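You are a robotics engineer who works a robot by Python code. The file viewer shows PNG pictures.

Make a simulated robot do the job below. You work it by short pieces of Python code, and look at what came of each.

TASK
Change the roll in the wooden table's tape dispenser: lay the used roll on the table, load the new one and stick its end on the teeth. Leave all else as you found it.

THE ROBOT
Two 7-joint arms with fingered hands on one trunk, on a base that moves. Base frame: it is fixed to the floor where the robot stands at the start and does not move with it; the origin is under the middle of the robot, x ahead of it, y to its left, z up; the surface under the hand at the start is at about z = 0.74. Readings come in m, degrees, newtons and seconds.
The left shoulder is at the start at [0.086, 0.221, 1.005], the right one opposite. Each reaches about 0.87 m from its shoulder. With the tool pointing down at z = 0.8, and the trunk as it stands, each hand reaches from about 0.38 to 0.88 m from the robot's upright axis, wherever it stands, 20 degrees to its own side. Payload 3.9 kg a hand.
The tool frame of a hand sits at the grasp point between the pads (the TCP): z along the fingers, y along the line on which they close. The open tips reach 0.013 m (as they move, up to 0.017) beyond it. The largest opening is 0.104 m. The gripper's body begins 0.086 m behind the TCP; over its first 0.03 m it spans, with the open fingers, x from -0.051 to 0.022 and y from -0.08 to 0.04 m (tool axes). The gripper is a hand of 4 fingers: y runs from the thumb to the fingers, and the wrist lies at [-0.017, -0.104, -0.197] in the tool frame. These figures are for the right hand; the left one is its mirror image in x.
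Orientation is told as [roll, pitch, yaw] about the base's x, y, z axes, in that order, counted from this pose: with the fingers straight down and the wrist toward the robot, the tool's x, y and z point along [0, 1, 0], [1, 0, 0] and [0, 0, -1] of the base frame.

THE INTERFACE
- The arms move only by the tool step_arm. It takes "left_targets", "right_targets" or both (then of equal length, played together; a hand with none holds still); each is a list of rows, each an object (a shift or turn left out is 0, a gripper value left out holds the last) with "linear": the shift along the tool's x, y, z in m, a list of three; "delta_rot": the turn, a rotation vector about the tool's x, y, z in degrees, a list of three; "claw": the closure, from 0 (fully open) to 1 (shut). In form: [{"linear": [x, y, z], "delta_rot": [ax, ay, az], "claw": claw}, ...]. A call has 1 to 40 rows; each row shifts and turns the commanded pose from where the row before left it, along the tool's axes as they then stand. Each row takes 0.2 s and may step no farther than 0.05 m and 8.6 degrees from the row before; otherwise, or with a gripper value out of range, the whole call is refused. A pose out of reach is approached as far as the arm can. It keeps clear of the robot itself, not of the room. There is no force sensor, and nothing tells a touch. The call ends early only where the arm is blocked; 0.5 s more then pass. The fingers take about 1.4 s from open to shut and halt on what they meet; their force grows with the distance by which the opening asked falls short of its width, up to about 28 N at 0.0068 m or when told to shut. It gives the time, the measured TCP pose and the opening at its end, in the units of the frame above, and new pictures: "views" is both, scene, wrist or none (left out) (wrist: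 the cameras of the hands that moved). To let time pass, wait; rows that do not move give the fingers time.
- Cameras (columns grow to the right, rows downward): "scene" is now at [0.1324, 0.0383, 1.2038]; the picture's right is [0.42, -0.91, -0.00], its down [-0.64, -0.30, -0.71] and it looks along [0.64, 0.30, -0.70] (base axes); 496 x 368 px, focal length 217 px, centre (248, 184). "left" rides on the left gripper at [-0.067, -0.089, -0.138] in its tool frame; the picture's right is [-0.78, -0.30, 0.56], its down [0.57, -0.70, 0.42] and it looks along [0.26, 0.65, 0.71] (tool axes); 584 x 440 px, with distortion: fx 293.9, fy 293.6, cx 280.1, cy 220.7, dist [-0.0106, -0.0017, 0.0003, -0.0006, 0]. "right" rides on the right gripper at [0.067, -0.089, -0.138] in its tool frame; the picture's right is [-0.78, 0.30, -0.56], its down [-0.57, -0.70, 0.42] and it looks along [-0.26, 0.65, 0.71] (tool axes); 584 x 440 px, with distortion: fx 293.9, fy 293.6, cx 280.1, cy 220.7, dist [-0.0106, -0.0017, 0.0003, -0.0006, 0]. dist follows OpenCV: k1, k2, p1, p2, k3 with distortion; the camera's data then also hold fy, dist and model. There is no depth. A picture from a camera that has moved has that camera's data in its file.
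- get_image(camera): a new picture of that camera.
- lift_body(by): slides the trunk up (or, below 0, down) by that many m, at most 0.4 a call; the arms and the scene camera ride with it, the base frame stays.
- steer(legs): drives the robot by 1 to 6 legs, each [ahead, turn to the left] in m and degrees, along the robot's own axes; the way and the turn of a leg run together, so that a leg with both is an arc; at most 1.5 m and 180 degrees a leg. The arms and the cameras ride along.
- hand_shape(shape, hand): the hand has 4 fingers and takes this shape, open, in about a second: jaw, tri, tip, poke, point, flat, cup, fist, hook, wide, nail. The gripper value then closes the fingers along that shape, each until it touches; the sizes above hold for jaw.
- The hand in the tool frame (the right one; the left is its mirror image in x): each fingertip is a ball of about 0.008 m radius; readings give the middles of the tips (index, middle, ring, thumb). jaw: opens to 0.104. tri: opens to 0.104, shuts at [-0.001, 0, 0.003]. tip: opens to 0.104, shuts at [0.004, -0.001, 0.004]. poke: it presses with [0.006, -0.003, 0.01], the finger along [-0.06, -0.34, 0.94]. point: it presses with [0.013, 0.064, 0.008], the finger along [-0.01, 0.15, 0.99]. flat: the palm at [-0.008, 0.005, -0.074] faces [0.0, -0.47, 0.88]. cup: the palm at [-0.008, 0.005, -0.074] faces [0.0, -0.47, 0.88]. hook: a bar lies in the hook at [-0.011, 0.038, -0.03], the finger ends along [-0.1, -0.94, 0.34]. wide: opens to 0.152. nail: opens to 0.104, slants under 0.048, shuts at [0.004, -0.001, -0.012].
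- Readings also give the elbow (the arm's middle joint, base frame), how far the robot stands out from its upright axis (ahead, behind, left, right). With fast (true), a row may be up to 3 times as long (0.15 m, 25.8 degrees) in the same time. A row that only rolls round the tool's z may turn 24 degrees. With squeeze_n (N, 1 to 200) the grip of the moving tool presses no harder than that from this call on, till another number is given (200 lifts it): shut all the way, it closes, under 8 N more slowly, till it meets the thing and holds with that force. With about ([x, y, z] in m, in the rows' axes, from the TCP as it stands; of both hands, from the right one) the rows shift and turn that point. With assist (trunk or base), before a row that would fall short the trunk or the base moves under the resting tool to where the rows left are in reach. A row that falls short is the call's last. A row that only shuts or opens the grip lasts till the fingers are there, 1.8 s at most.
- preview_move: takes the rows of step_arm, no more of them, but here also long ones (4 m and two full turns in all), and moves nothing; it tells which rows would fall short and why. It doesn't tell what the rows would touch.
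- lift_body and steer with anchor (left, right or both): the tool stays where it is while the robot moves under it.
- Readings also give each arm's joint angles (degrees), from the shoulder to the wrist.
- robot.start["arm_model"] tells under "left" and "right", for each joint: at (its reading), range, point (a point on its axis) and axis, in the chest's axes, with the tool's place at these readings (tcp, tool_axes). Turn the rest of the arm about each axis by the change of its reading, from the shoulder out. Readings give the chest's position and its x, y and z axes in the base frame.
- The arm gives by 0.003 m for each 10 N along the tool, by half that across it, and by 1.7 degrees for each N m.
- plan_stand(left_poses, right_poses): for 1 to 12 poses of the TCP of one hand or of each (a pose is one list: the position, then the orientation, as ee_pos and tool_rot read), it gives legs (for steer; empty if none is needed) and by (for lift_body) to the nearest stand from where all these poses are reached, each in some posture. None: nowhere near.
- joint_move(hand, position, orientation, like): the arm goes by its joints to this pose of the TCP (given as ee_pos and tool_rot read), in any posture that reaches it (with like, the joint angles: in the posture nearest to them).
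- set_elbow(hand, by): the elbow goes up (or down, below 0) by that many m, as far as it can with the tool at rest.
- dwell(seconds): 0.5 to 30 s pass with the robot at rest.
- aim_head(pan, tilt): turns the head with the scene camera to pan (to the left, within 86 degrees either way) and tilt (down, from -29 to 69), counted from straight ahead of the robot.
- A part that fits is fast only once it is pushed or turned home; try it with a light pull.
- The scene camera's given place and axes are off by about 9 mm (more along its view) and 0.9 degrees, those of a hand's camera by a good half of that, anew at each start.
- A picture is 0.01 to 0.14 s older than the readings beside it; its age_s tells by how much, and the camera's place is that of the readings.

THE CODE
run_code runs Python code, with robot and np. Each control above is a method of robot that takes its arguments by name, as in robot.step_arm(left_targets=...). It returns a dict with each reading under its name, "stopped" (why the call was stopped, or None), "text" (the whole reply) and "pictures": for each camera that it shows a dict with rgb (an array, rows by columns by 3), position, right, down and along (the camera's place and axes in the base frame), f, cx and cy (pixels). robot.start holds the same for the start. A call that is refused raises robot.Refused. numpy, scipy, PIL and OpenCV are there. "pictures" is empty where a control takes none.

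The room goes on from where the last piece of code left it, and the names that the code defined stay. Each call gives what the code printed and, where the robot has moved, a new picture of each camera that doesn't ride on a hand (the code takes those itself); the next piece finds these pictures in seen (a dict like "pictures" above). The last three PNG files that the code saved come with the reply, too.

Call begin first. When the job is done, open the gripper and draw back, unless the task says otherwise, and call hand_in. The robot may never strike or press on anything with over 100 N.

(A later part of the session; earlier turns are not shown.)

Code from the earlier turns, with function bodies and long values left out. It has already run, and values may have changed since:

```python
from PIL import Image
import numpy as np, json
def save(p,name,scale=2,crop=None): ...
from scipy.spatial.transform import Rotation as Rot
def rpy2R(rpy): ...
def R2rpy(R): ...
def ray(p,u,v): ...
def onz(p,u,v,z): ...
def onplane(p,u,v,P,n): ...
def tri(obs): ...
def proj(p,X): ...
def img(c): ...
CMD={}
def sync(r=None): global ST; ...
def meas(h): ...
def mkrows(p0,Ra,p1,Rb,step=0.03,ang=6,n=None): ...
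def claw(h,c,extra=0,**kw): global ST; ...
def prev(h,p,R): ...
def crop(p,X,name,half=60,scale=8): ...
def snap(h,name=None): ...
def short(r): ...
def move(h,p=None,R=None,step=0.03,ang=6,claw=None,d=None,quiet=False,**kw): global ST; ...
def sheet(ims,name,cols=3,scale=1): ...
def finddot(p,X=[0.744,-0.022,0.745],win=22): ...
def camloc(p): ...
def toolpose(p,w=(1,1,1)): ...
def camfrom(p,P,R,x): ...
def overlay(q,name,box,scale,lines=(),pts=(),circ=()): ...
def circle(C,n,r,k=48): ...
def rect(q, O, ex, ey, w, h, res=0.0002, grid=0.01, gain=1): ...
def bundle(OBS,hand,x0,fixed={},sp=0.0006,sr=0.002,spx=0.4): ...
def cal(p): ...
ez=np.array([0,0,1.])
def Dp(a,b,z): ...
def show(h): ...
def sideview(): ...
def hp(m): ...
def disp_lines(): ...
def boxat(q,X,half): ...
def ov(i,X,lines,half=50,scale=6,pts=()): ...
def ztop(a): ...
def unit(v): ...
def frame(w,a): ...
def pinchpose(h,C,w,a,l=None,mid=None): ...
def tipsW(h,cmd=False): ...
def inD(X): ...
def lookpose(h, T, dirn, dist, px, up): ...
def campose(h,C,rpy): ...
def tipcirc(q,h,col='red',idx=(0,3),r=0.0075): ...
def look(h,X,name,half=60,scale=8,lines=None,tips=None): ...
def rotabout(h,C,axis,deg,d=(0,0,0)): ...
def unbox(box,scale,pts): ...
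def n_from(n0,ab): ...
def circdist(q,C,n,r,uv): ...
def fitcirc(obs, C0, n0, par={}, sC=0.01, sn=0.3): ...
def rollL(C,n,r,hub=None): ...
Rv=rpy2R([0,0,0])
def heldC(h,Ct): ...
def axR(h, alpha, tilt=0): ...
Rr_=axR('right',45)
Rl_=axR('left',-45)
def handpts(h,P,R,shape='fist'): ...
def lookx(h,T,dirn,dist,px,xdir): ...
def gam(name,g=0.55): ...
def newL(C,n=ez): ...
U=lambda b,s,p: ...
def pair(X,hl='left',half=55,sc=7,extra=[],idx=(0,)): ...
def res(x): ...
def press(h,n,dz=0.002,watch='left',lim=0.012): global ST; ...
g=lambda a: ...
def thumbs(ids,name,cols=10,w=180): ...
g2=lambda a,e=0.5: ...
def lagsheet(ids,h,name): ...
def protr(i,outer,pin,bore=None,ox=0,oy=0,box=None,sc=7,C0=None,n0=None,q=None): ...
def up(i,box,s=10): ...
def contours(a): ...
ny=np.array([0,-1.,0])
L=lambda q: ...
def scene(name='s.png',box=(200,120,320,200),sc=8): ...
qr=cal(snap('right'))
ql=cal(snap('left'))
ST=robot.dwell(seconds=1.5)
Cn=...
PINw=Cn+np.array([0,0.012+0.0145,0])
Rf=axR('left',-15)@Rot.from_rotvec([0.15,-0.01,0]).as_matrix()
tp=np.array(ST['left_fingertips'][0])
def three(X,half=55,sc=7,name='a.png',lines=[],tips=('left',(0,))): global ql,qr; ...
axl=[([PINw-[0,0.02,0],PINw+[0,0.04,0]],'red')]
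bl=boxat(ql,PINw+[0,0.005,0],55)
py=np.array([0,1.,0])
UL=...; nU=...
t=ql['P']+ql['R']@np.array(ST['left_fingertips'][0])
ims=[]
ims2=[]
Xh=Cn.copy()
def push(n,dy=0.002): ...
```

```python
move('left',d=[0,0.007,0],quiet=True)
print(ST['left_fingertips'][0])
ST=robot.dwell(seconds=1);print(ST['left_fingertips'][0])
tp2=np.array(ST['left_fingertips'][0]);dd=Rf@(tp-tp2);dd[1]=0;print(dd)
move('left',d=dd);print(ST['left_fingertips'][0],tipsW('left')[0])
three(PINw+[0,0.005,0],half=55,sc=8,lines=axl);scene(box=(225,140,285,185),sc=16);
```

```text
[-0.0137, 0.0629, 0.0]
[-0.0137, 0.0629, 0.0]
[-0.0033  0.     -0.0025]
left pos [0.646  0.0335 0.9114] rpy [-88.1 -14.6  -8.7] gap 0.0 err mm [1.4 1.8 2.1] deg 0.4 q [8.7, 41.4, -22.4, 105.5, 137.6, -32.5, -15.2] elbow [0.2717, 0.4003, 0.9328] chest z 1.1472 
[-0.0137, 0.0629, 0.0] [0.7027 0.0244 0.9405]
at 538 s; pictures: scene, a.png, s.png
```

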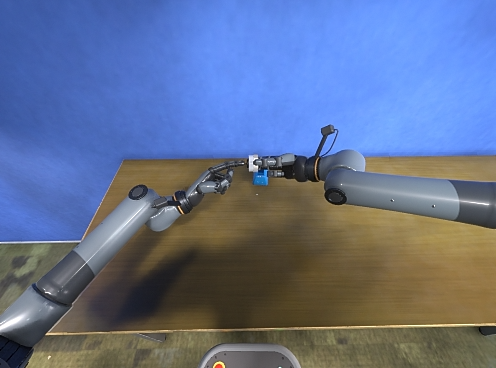

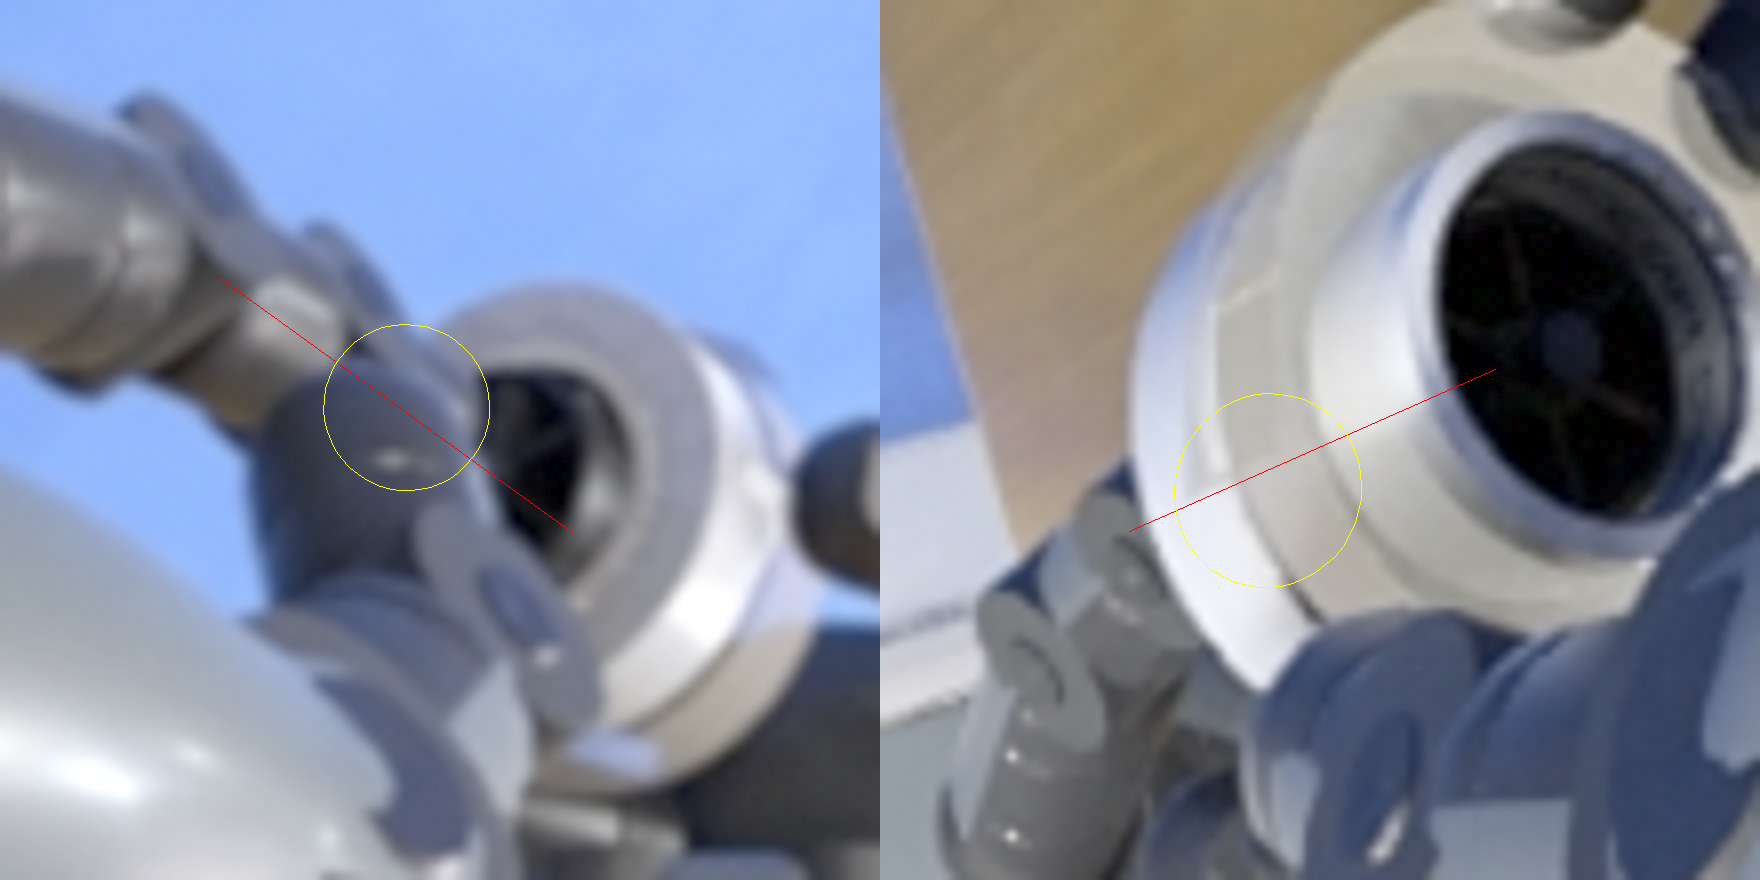

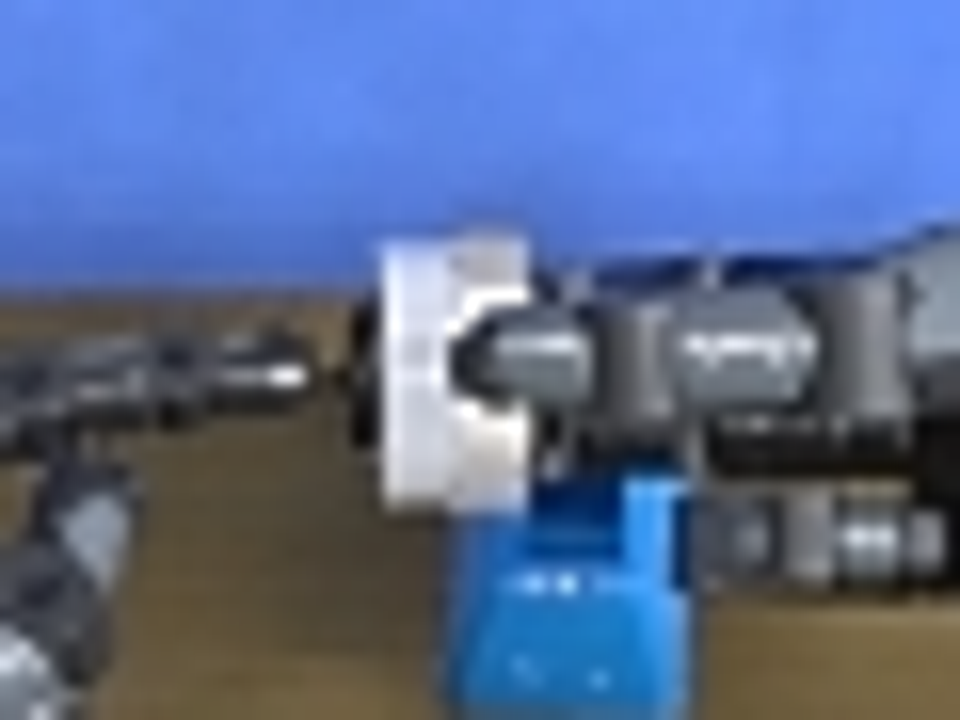

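```python
move('left',d=[-0.0006,-0.001,0.0008],quiet=True)
ims=[];ims2=[]
push(6)
sheet(ims,'a.png',3);sheet(ims2,'b.png',3)
```

```text
0 cmd y 0.0287 lag L [2.7 2.2 2.3] lag R [-1.   1.3  1.4] [-0.0137, 0.0629, 0.0] 0.0392
1 cmd y 0.0267 lag L [4.5 1.6 2.7] lag R [-1.1  0.6 -0.3] [-0.0137, 0.0629, 0.0] 0.0393
2 cmd y 0.0247 lag L [3.8 3.3 2.6] lag R [-1.1  0.1 -0.4] [-0.0137, 0.0629, 0.0] 0.0393
3 cmd y 0.0227 lag L [3.2 4.1 1.7] lag R [ 0.7 -0.3 -0.2] [-0.0131, 0.0631, -0.0008] 0.0393
4 cmd y 0.0207 lag L [4.  3.3 3.6] lag R [ 0.4  0.2 -0.1] [-0.013, 0.063, 0.0] 0.0376
5 cmd y 0.0187 lag L [4.6 3.1 2.6] lag R [ 0.4 -0.3 -0.3] [-0.013, 0.063, 0.0] 0.0372
at 542 s; pictures: scene, a.png, b.png
```

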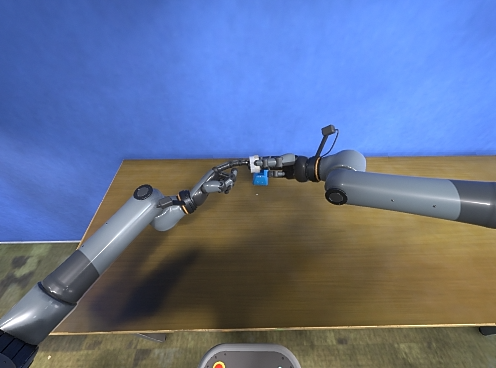

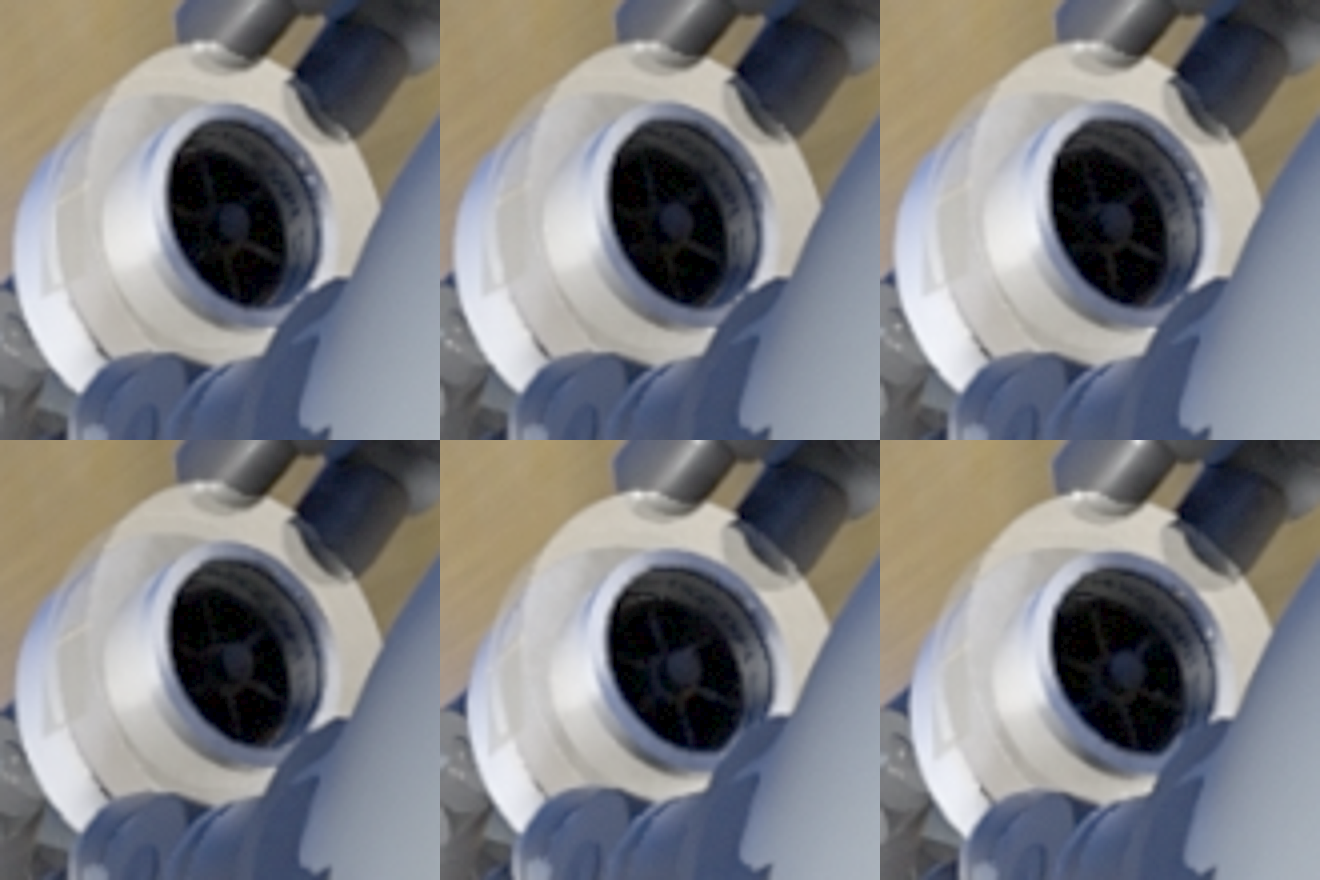

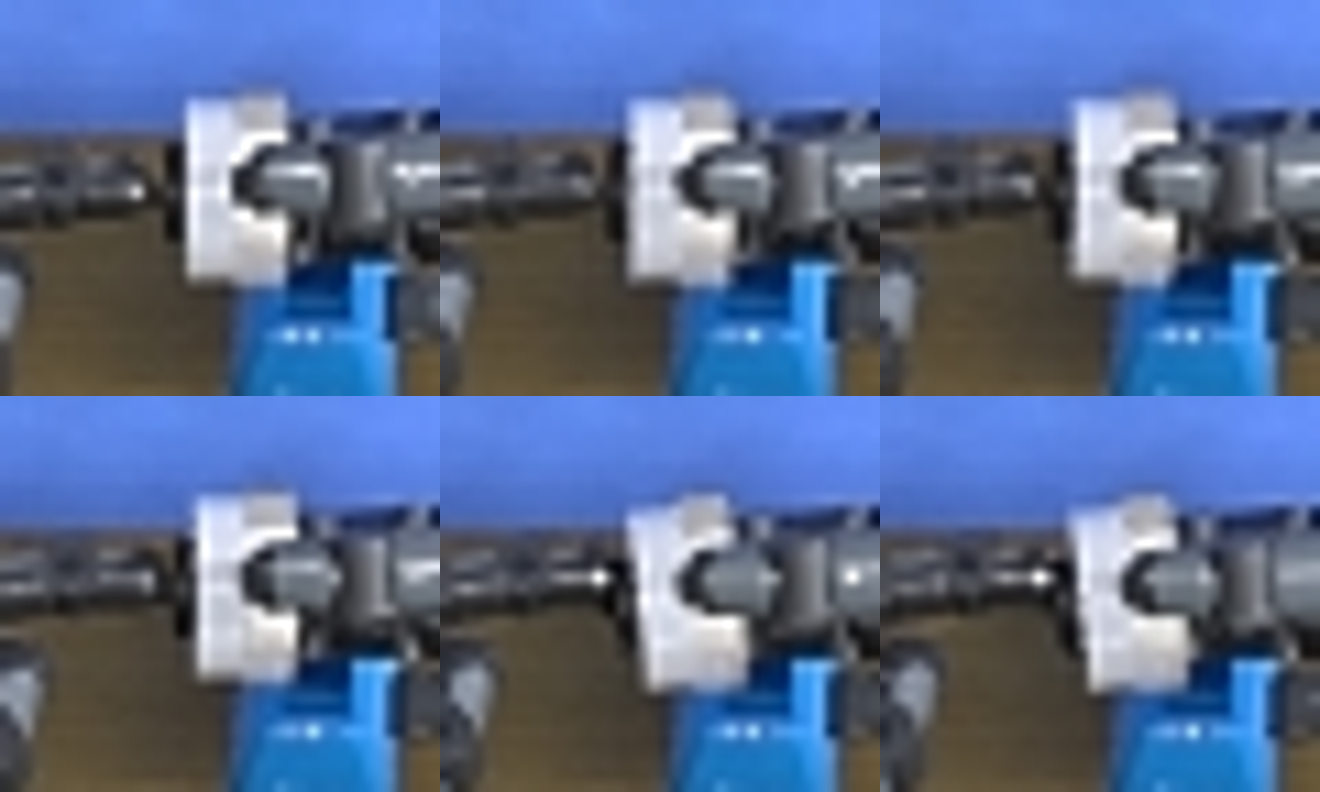

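```python
move('left',d=[0,0.012,0],step=0.004,quiet=True)
move('left',d=[0,0.03,0],step=0.015)
qr=cal(snap('right'));X=qr['P']+qr['R']@np.array([-0.001,0.001,0.003]);br=boxat(qr,X,60)
Image.fromarray(g2(np.array(overlay(qr,None,br,8)),0.6)).save('a.png')
scene(box=(225,140,285,185),sc=16);print(ST['right_fingertips'],ST['right_finger_gap'])
```

```text
left pos [0.648  0.0629 0.9132] rpy [-88.2 -14.6  -9. ] gap 0.0 err mm [4.  2.2 3.1] deg 0.29 q [7.1, 42.7, -19.0, 104.2, 139.2, -36.8, -15.5] elbow [0.2614, 0.4088, 0.9358] chest z 1.147 
[[0.0096, 0.0255, 0.0046], [-0.0107, 0.0271, 0.0036], [-0.0301, -0.0041, -0.0643], [-0.0001, -0.0288, 0.0032]] 0.0378
at 544 s; pictures: scene, a.png, s.png
```

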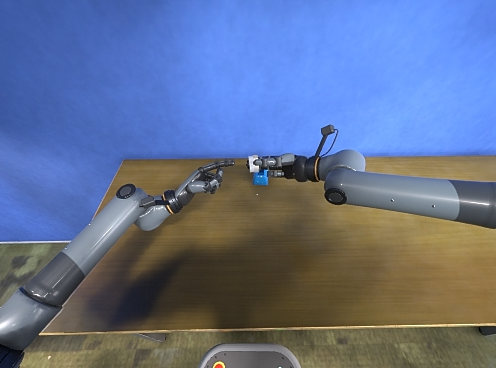

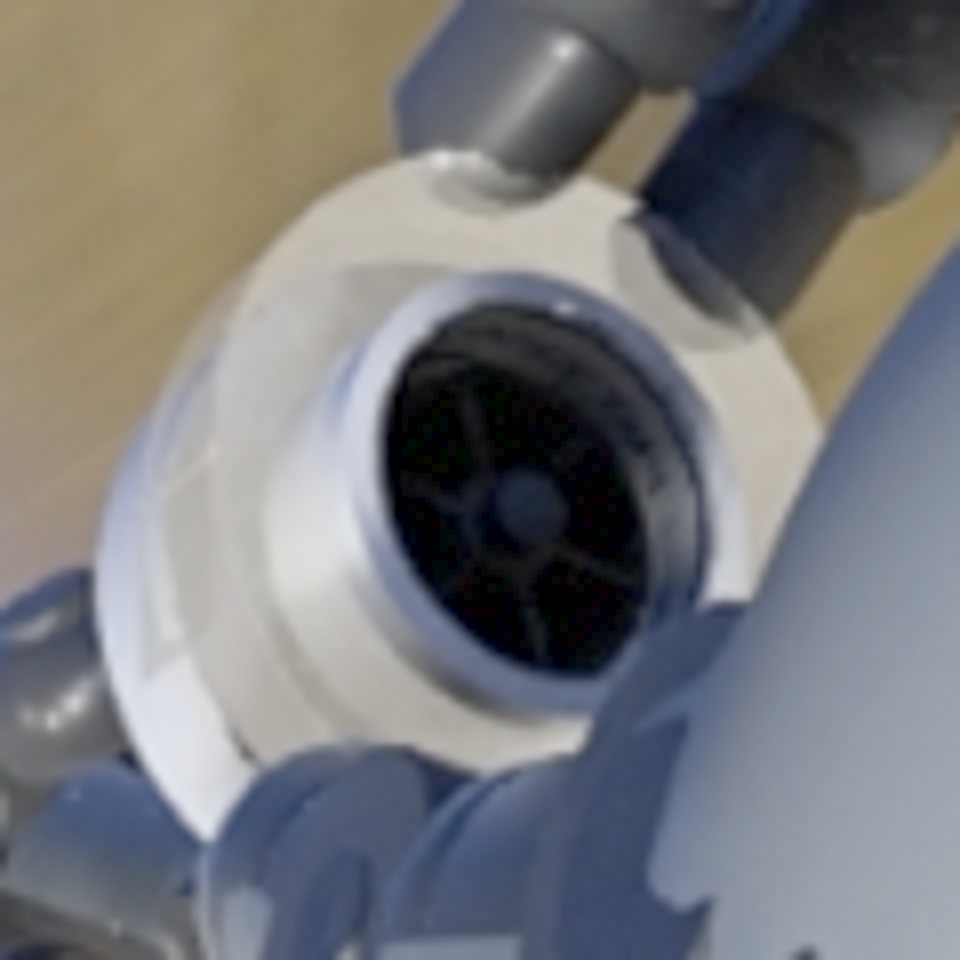

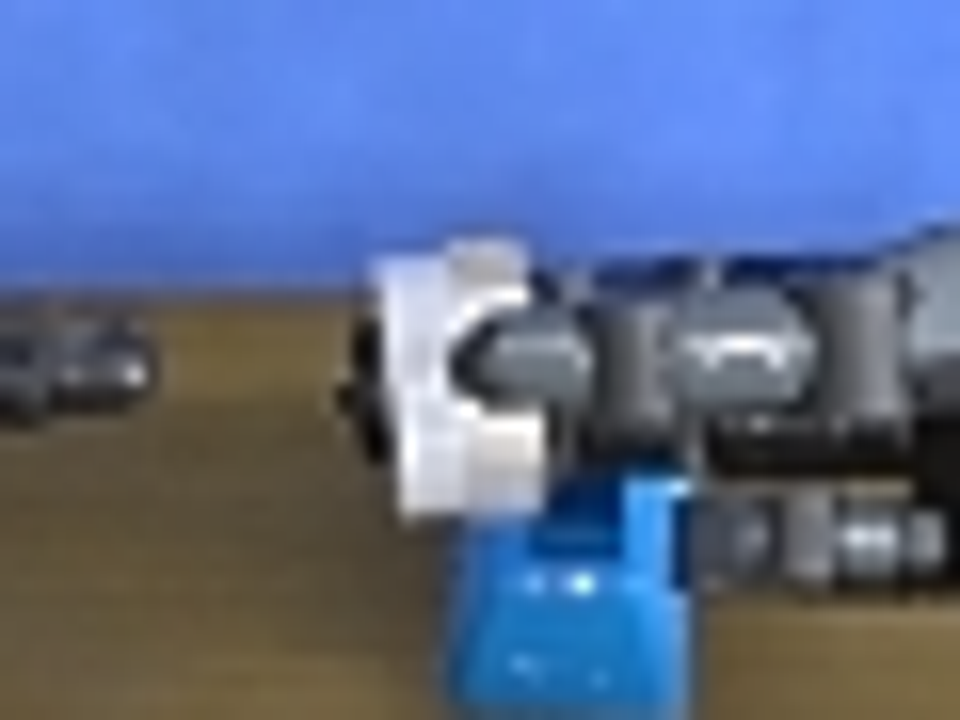

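```python
Cn,nn,_=fitcirc([(qr,unbox(br,8,[(500,302),(425,335),(385,405),(383,490),(420,580),(490,648),(570,678),(690,585),(708,510),(690,425),(640,355),(570,310)]),0.006,0.0128),
  (qr,unbox(br,8,[(430,150),(340,185),(265,260),(222,350),(212,450),(230,560),(825,435),(790,355),(610,190)]),0.006,0.0242),
  (qr,unbox(br,8,[(135,450),(100,540),(98,630),(125,730),(190,830)]),-0.018,0.0225)],X,ny,sC=0.003,sn=0.15)
CtN=qr['R'].T@(Cn-qr['P']);ntN=qr['R'].T@nn;print(CtN,ntN)
Image.fromarray(g2(np.array(overlay(qr,None,br,8,lines=newL(Cn,nn)+rollL(Cn-0.012*nn,nn,0.0225)+[(circle(Cn+nn*0.0045,nn,0.002),'orange')])),0.6)).save('a.png')
```

```text
C [ 0.7025 -0.0181  0.9412] n [ 0.12   -0.992   0.0394] {} rms px 0.6 sd mm [0.2 0.6 0.5] deg [0.9 0.4]
[-0.0022 -0.0016  0.0003] [ 0.1083  0.0575 -0.9925]
at 544 s; pictures: a.png
```

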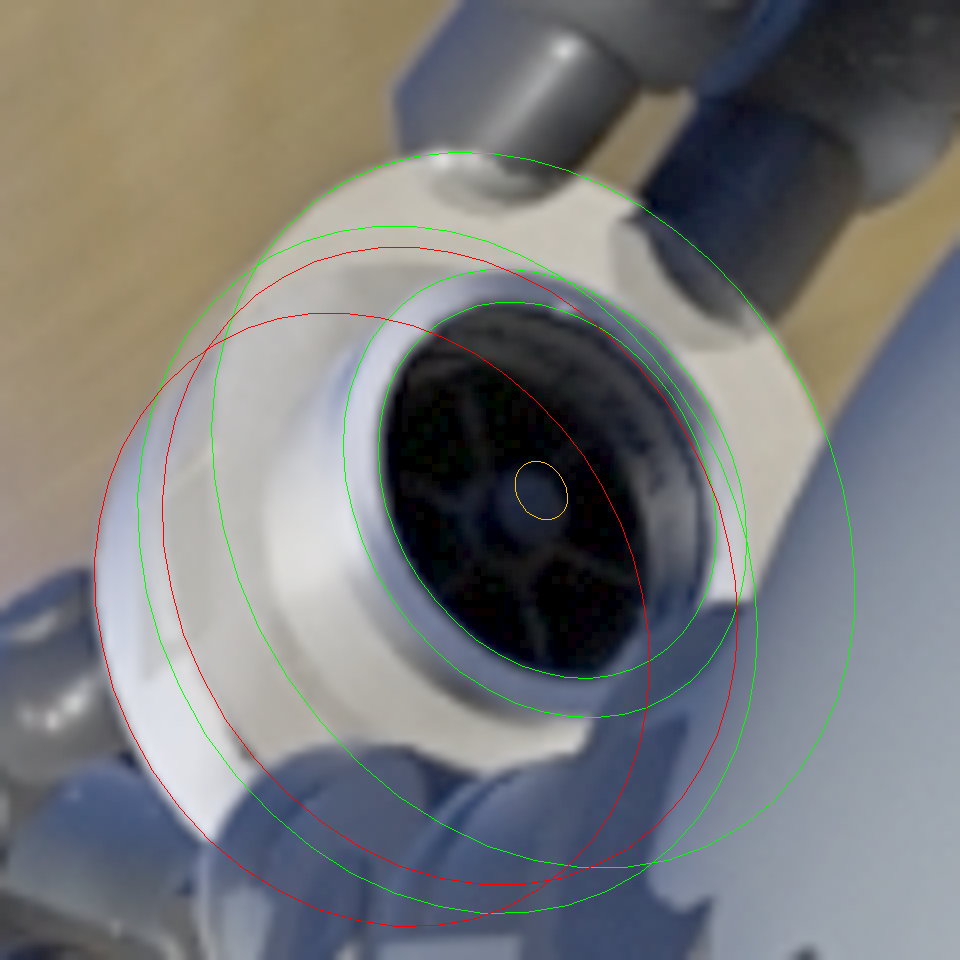

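```python
move('left',d=[0,0.03,0],quiet=True)
ST=robot.hand_shape(shape='tri',hand='left')
claw('left',0.42,extra=2,squeeze_n=8)
UC=Cn-0.012*nn
Ralign=Rot.align_vectors([nn],[ny])[0].as_matrix()
Rl2=Ralign@Rl_
# left command that held the stack before: used roll centre (right-camera frame) then was (0.7042,-0.004,0.9399)
Pl2=np.array([0.6991,0.0048,0.9398])+(UC-np.array([0.7042,-0.004,0.9399]))+(Rl_-Rl2)@np.array([0.001,0.001,0.005])
print(Pl2)
move('left',Pl2-nn*0.06,Rl2,step=0.02,ang=5,quiet=True)
move('left',Pl2-nn*0.02,Rl2,step=0.012)
ql=cal(snap('left'));X=ql['P']+ql['R']@np.array([0.001,0.001,0.025]);bl=boxat(ql,X,50)
Image.fromarray(g2(np.array(overlay(ql,None,bl,9,lines=rollL(X,-ql['R'][:,2],0.0225))),0.6)).save('a.png')
scene();
```

```text
left gap 0.0625 tips [[-0.0103, 0.0379, 0.0042], [0.0108, 0.0383, 0.0039], [0.0303, -0.0077, -0.054], [0.0005, -0.0391, 0.0032]] None
[0.6954 0.0024 0.9404]
left pos [0.6944 0.0235 0.9421] rpy [-93.2 -44.5   9.3] gap 0.0625 err mm [1.5 1.3 2.5] deg 0.35 q [7.9, 16.4, -8.0, 94.3, 137.0, -44.2, -52.3] elbow [0.2706, 0.2966, 0.8748] chest z 1.1468
at 550 s; pictures: scene, a.png, s.png
```

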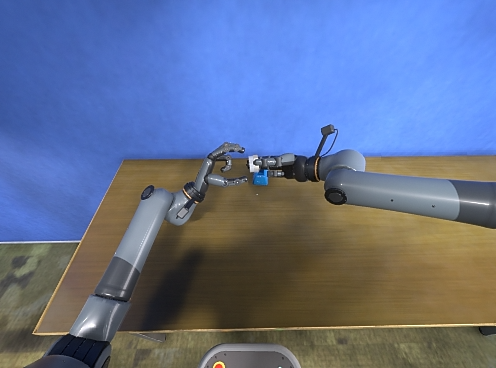

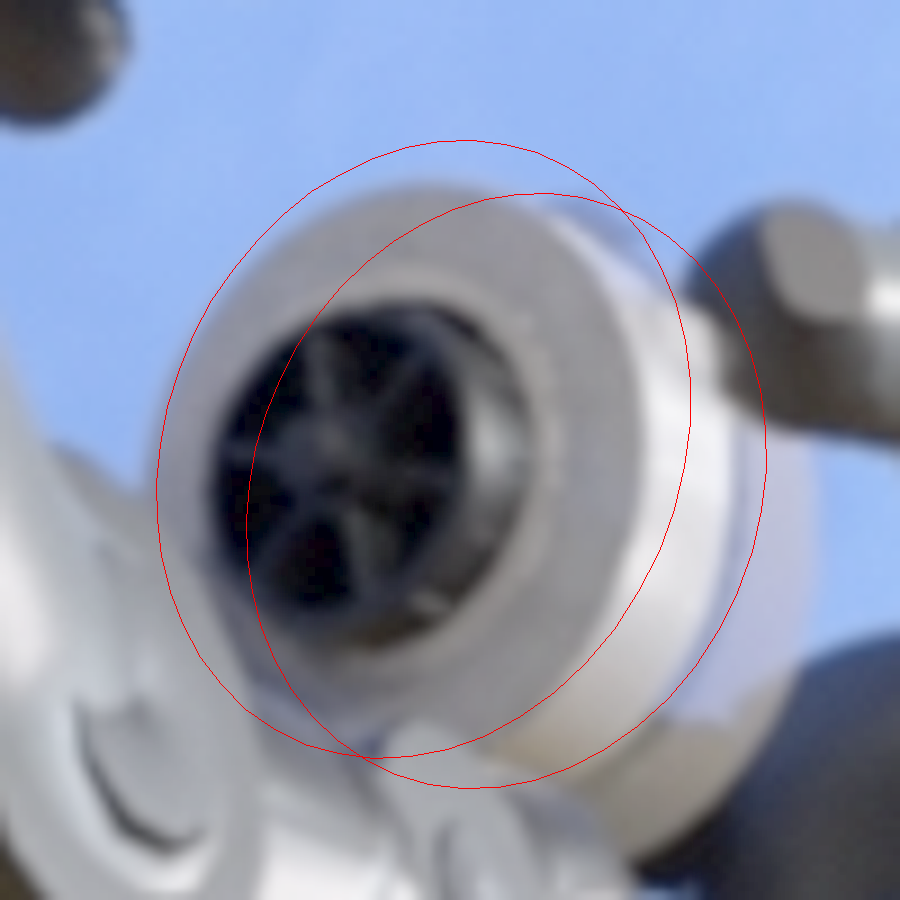

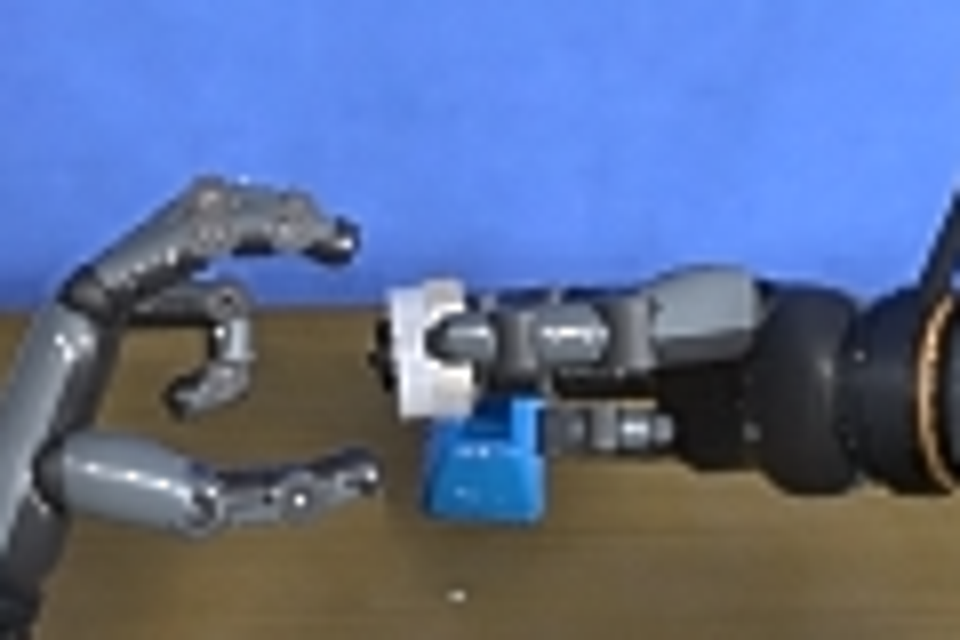

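```python
UL,nU,_=fitcirc([(ql,unbox(bl,9,[(430,182),(330,205),(240,275),(170,370),(143,470),(540,220),(610,300),(643,410),(635,520),(590,620),(520,700)]),0.006,0.0225),
 (ql,unbox(bl,9,[(400,298),(470,315),(520,370),(535,440),(520,520),(470,595),(400,642),(340,650)]),0.006,0.0128)],X,-ql['R'][:,2],sC=0.004,sn=0.04)
Ct=ql['R'].T@(UL-ql['P']);print(Ct,ql['R'].T@nU)
d=Ct-np.array([0.001,0.0008,0.0045])
move('left',d=Rl2@d,step=0.007)
ql=cal(snap('left'));X=ql['P']+ql['R']@np.array([0.001,0.0008,0.0045]);bl=boxat(ql,X,55)
Image.fromarray(g2(np.array(overlay(ql,None,bl,8,lines=rollL(X,-ql['R'][:,2],0.0225))),0.6)).save('a.png')
scene();
```

```text
C [ 0.7031 -0.0041  0.9414] n [-0.0915  0.9947 -0.0459] {} rms px 0.59 sd mm [1.7 1.8 0.4] deg [1.  1.3]
[0.0057 0.0018 0.0284] [ 0.025   0.0171 -0.9995]
left pos [0.7027 0.0008 0.9419] rpy [-93.2 -44.5   9.2] gap 0.0625 err mm [2.9 1.9 4. ] deg 0.32 q [10.1, 14.7, -10.0, 92.3, 136.9, -42.5, -54.1] elbow [0.2826, 0.2895, 0.8736] chest z 1.1467
at 551 s; pictures: scene, a.png, s.png
```

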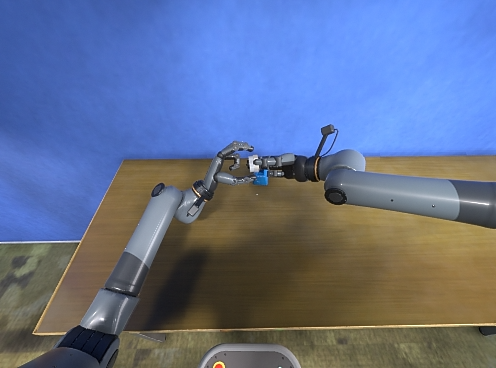

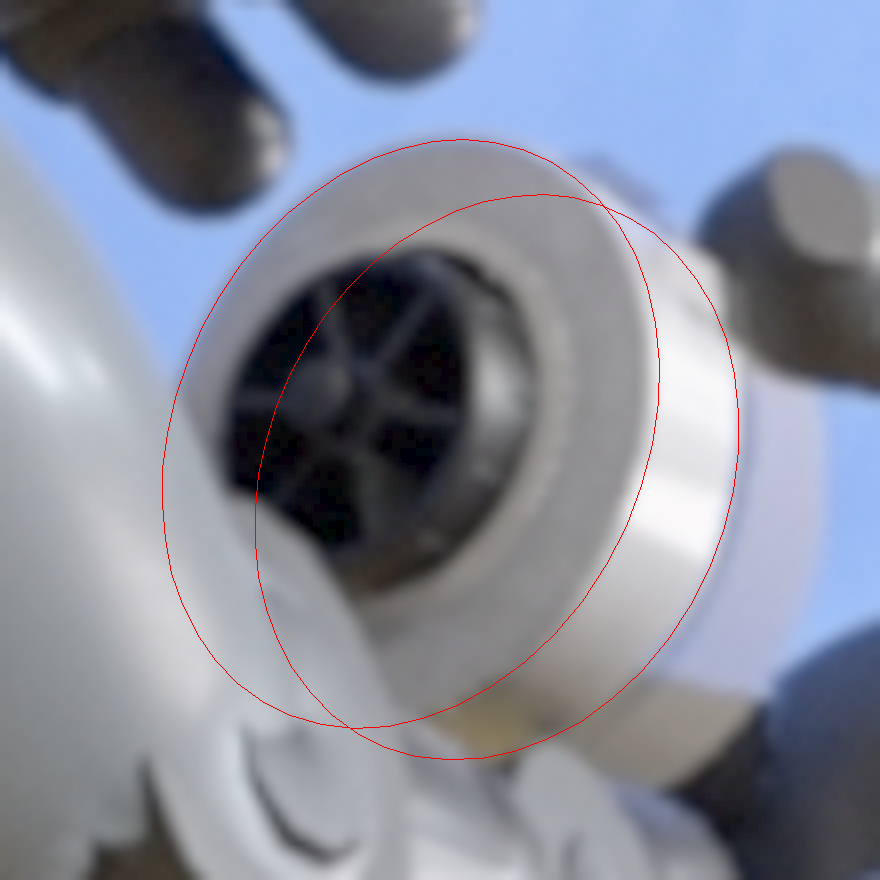

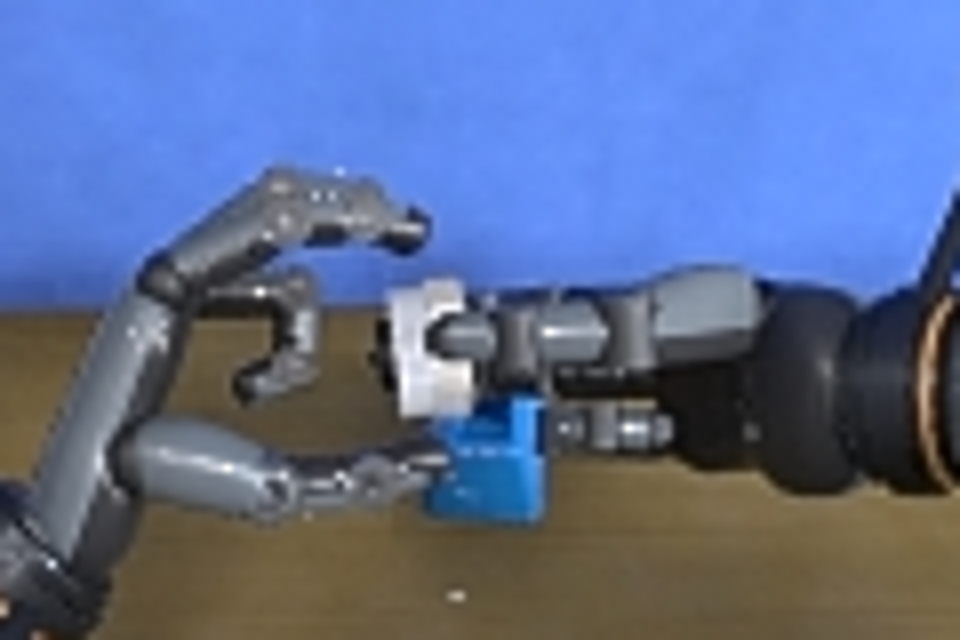

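```python
move('left',d=Rl2@np.array([0.0008,-0.001,-0.003]),quiet=True)
claw('left',0.53,extra=2,squeeze_n=8)
claw('left',1.0,extra=3,squeeze_n=8)
scene('b.png');
claw('right',0.42,extra=3,squeeze_n=8)
Rr2=Ralign@Rr_
Pr2=CMD['right'][0]+Rr_@CtN-Rr2@np.array([-0.001,0.0005,0.0055])
move('right',Pr2,Rr2,step=0.003,ang=3)
qr=cal(snap('right'));X=qr['P']+qr['R']@np.array([-0.001,0.0005,0.0055]);br=boxat(qr,X,60)
Image.fromarray(g2(np.array(overlay(qr,None,br,8,lines=newL(X,-qr['R'][:,2]))),0.6)).save('a.png')
scene();
```

```text
left gap 0.0493 tips [[-0.0095, 0.0322, 0.0038], [0.0101, 0.0318, 0.0039], [0.0299, -0.0066, -0.0537], [0.0, -0.0326, 0.0031]] None
left gap 0.0382 tips [[-0.0089, 0.0254, 0.0043], [0.0105, 0.0232, 0.0043], [0.03, -0.0073, -0.0602], [0.0008, -0.03, 0.0033]] None
right gap 0.0614 tips [[0.01, 0.0375, 0.003], [-0.0105, 0.0381, 0.0047], [-0.0297, -0.0065, -0.0546], [-0.0005, -0.0388, 0.0025]] None
right pos [ 0.7036 -0.0229  0.941 ] rpy [86.9 45.1  4.9] gap 0.0614 err mm [-0.3  1.6 -0.5] deg 0.21 q [53.5, 67.5, -64.5, 112.0, 111.6, -21.7, 89.2] elbow [0.3872, -0.4509, 1.1092] chest z 1.1457
at 558 s; pictures: scene, b.png, a.png, s.png
```

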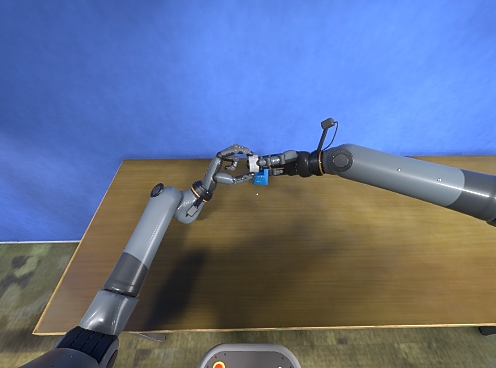

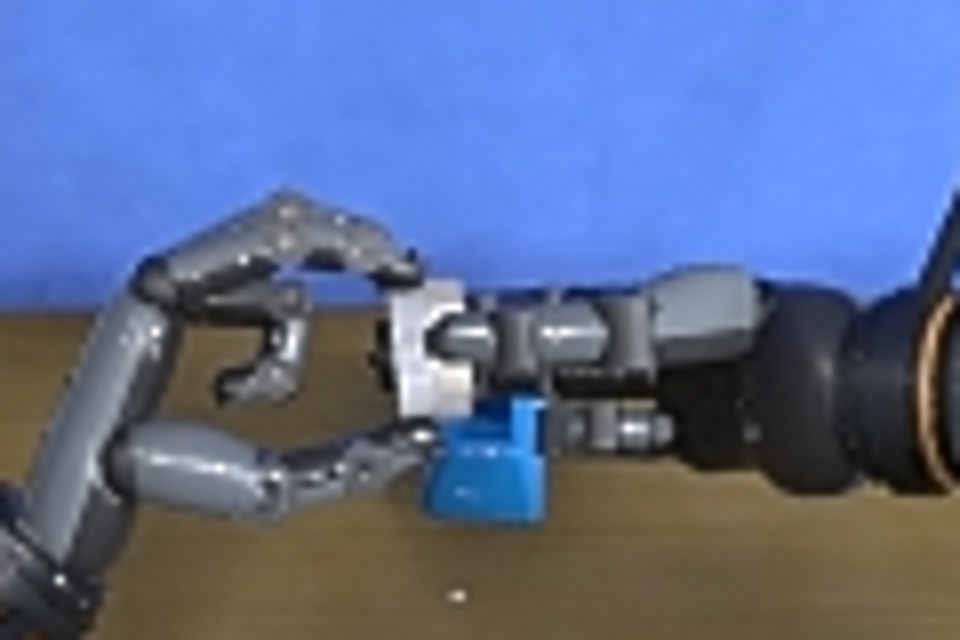

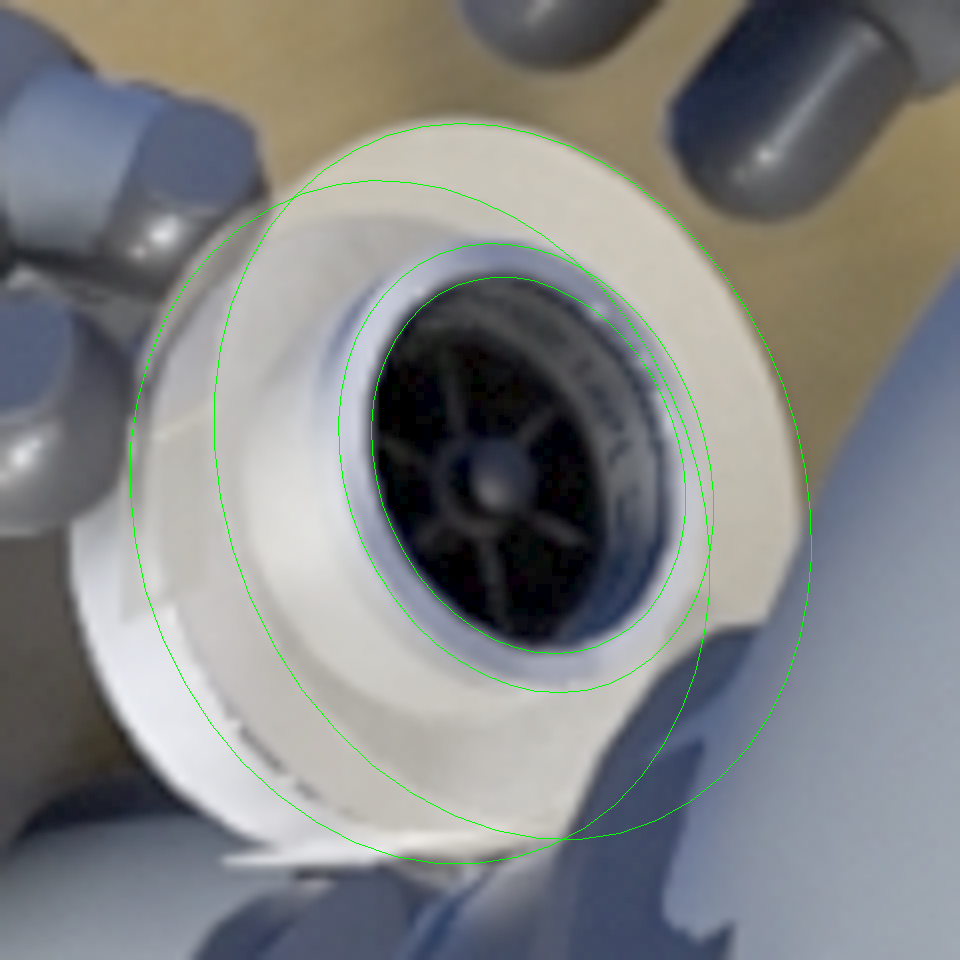

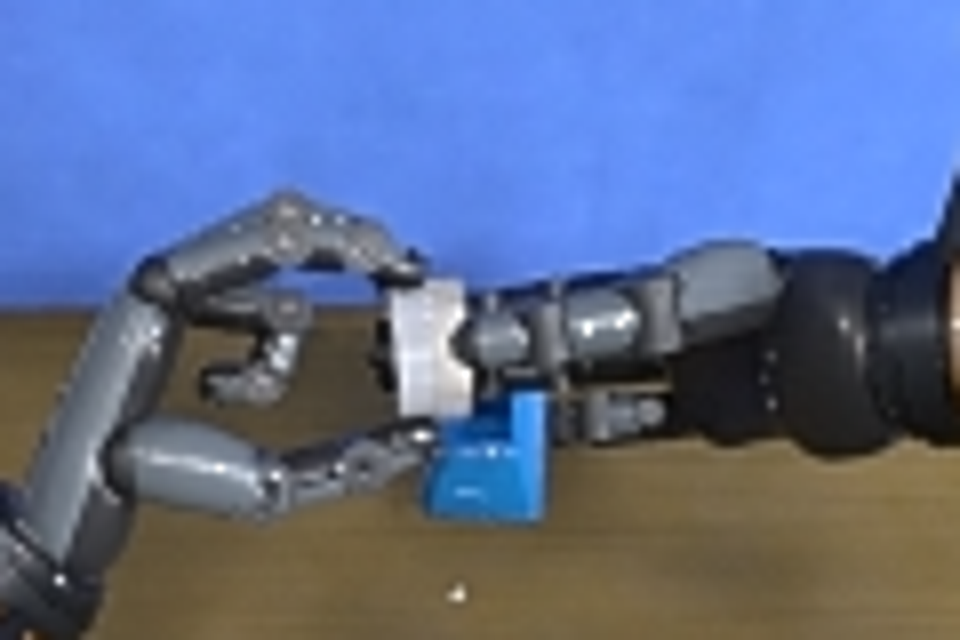

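```python
move('right',d=Rr2@np.array([0.0,0.0004,0.0025]),quiet=True)
claw('right',0.49,extra=2,squeeze_n=8)
claw('right',1.0,extra=2,squeeze_n=8)
claw('left',0.42,extra=3)
claw('right',1.0,extra=2,squeeze_n=22)
move('left',d=-nn*0.05,step=0.012)
qr=cal(snap('right'));X=qr['P']+qr['R']@np.array([-0.001,0.0005,0.005]);br=boxat(qr,X,60)
Image.fromarray(g2(np.array(overlay(qr,None,br,8,lines=newL(X,-qr['R'][:,2]))),0.6)).save('a.png')
scene();
```

```text
right gap 0.0527 tips [[0.0104, 0.0338, 0.0035], [-0.0111, 0.0341, 0.0037], [-0.0297, -0.0065, -0.0546], [-0.0006, -0.0359, 0.0034]] None
right gap 0.0418 tips [[0.0088, 0.0286, 0.0037], [-0.0106, 0.0294, 0.004], [-0.0299, -0.0072, -0.061], [-0.0003, -0.0297, 0.003]] None
left gap 0.0597 tips [[-0.0104, 0.0373, 0.0043], [0.01, 0.0371, 0.0039], [0.0305, -0.0075, -0.0541], [0.0004, -0.0389, 0.0031]] None
right gap 0.0385 tips [[0.0088, 0.0286, 0.0037], [-0.0106, 0.0294, 0.004], [-0.0301, -0.0041, -0.0638], [-0.0021, -0.0289, 0.0033]] None
left pos [0.6963 0.0518 0.9382] rpy [-93.2 -44.5   9.3] gap 0.0597 err mm [3.  0.4 3.6] deg 0.35 q [7.3, 18.1, -5.4, 93.2, 138.2, -47.2, -51.5] elbow [0.2679, 0.309, 0.8761] chest z 1.1457
at 566 s; pictures: scene, a.png, s.png
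```

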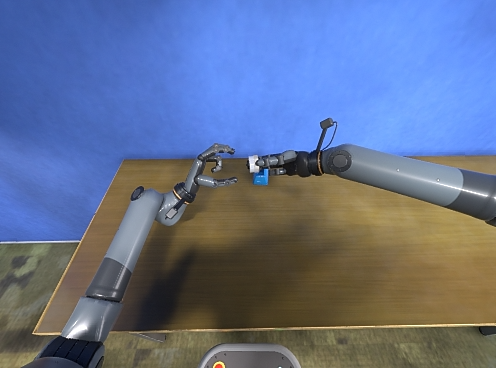

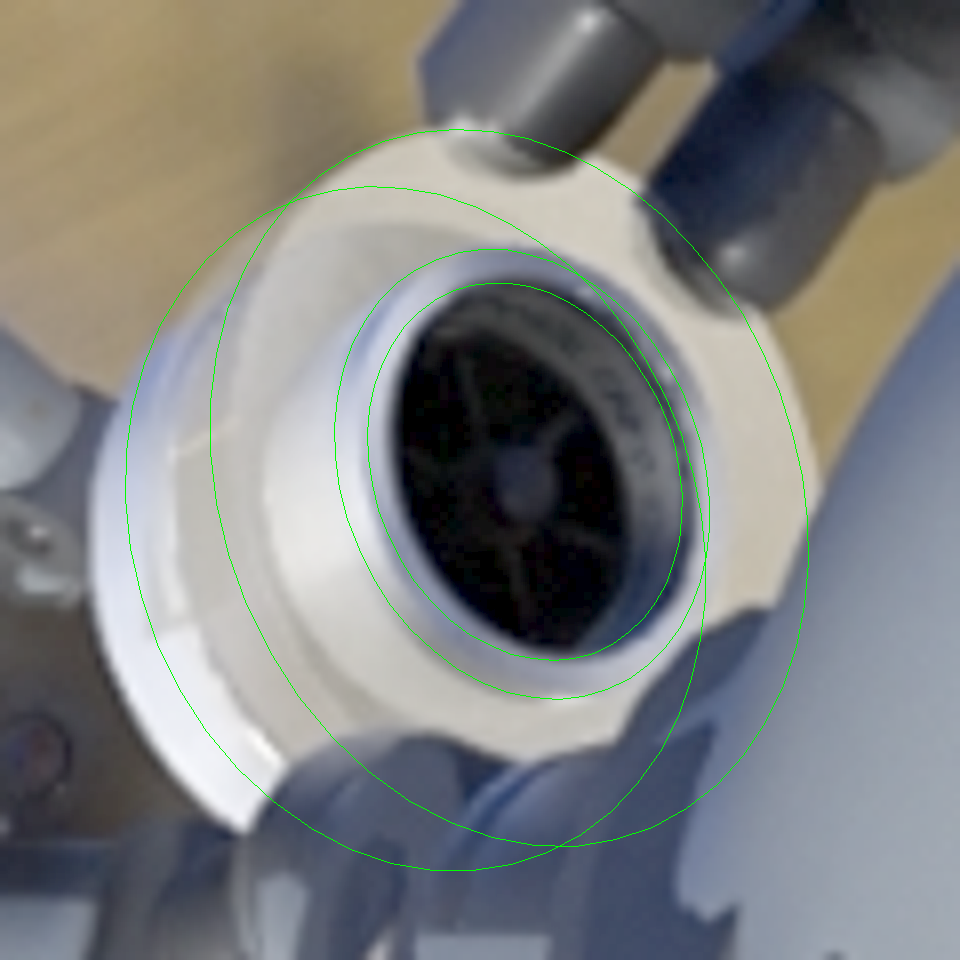

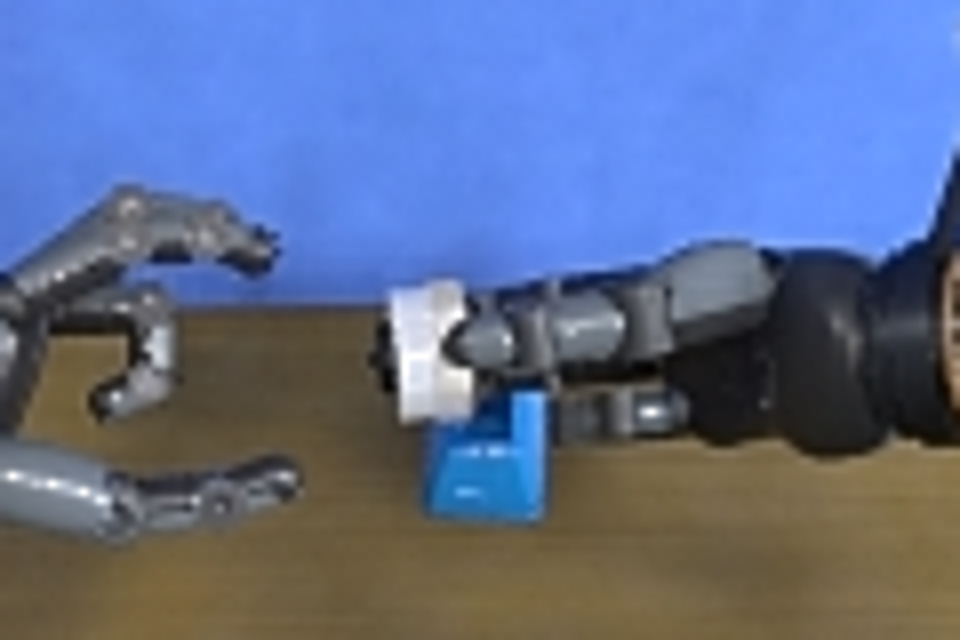

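```python
Cn,nn,_=fitcirc([(qr,unbox(br,8,[(500,282),(430,315),(395,385),(393,470),(425,560),(485,628),(555,657),(625,640),(678,580),(696,500),(680,415),(635,340),(570,292)]),0.006,0.0128),
  (qr,unbox(br,8,[(450,125),(350,155),(275,235),(822,490),(795,380),(610,160)]),0.006,0.0242),
  (qr,unbox(br,8,[(130,385),(95,470),(90,570),(110,670),(160,755),(235,825)]),-0.018,0.0225)],X,-qr['R'][:,2],sC=0.003,sn=0.1)
CtN=qr['R'].T@(Cn-qr['P']);ntN=qr['R'].T@nn;print(CtN,ntN)
move('left',d=[0,0.06,0],quiet=True)
move('right',d=[0,-0.04,0],step=0.015,quiet=True)
Rv2=Rot.align_vectors([ez],[Rv@ntN])[0].as_matrix()@Rv;print(R2rpy(Rv2))
TP=np.array([0.66,-0.06,0.7415])
pinT=CtN-ntN*0.0275
move('right',TP+[0,0,0.06]-Rv2@pinT,Rv2,step=0.015,ang=4)
move('left',[0.69,0.10,0.86],[-60,-20,-15],quiet=True)
move('left',[0.69,0.035,0.79],[-62,-15,-20])
move('right',TP+[0,0,0.006]-Rv2@pinT,Rv2,step=0.012)
three(TP+[0,0,0.025],half=55,sc=8,tips=None)
```

```text
C [ 0.7029 -0.0181  0.9404] n [ 0.1389 -0.9899  0.0289] {} rms px 0.4 sd mm [0.1 0.5 0.3] deg [0.7 0.6]
[-0.0015  0.0005  0.0035] [ 0.0044  0.0195 -0.9998]
[ 0.253  -1.1179 -0.0025]
right pos [ 0.6602 -0.0574  0.8317] rpy [ 0.3 -0.9  0.1] gap 0.0373 err mm [ 0.8  1.2 -0.8] deg 0.25 q [71.2, 56.0, -94.3, 122.6, 29.5, -69.0, 100.6] elbow [0.4459, -0.3966, 1.1282] chest z 1.1471 
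left pos [0.6929 0.0363 0.7956] rpy [-62.1 -15.2 -20.2] gap 0.0597 err mm [2.9 1.3 5.6] deg 0.32 q [21.8, 39.3, -33.2, 88.1, 119.5, -36.8, -19.1] elbow [0.3323, 0.3871, 0.9411] chest z 1.1472 
right pos [ 0.6587 -0.058   0.779 ] rpy [ 0.4 -0.9  0.1] gap 0.036 err mm [-0.7  0.6  0.5] deg 0.28 q [65.5, 51.8, -96.6, 116.2, 22.3, -66.0, 102.7] elbow [0.4463, -0.3865, 1.0923] chest z 1.1472
at 577 s; pictures: scene, a.png
```

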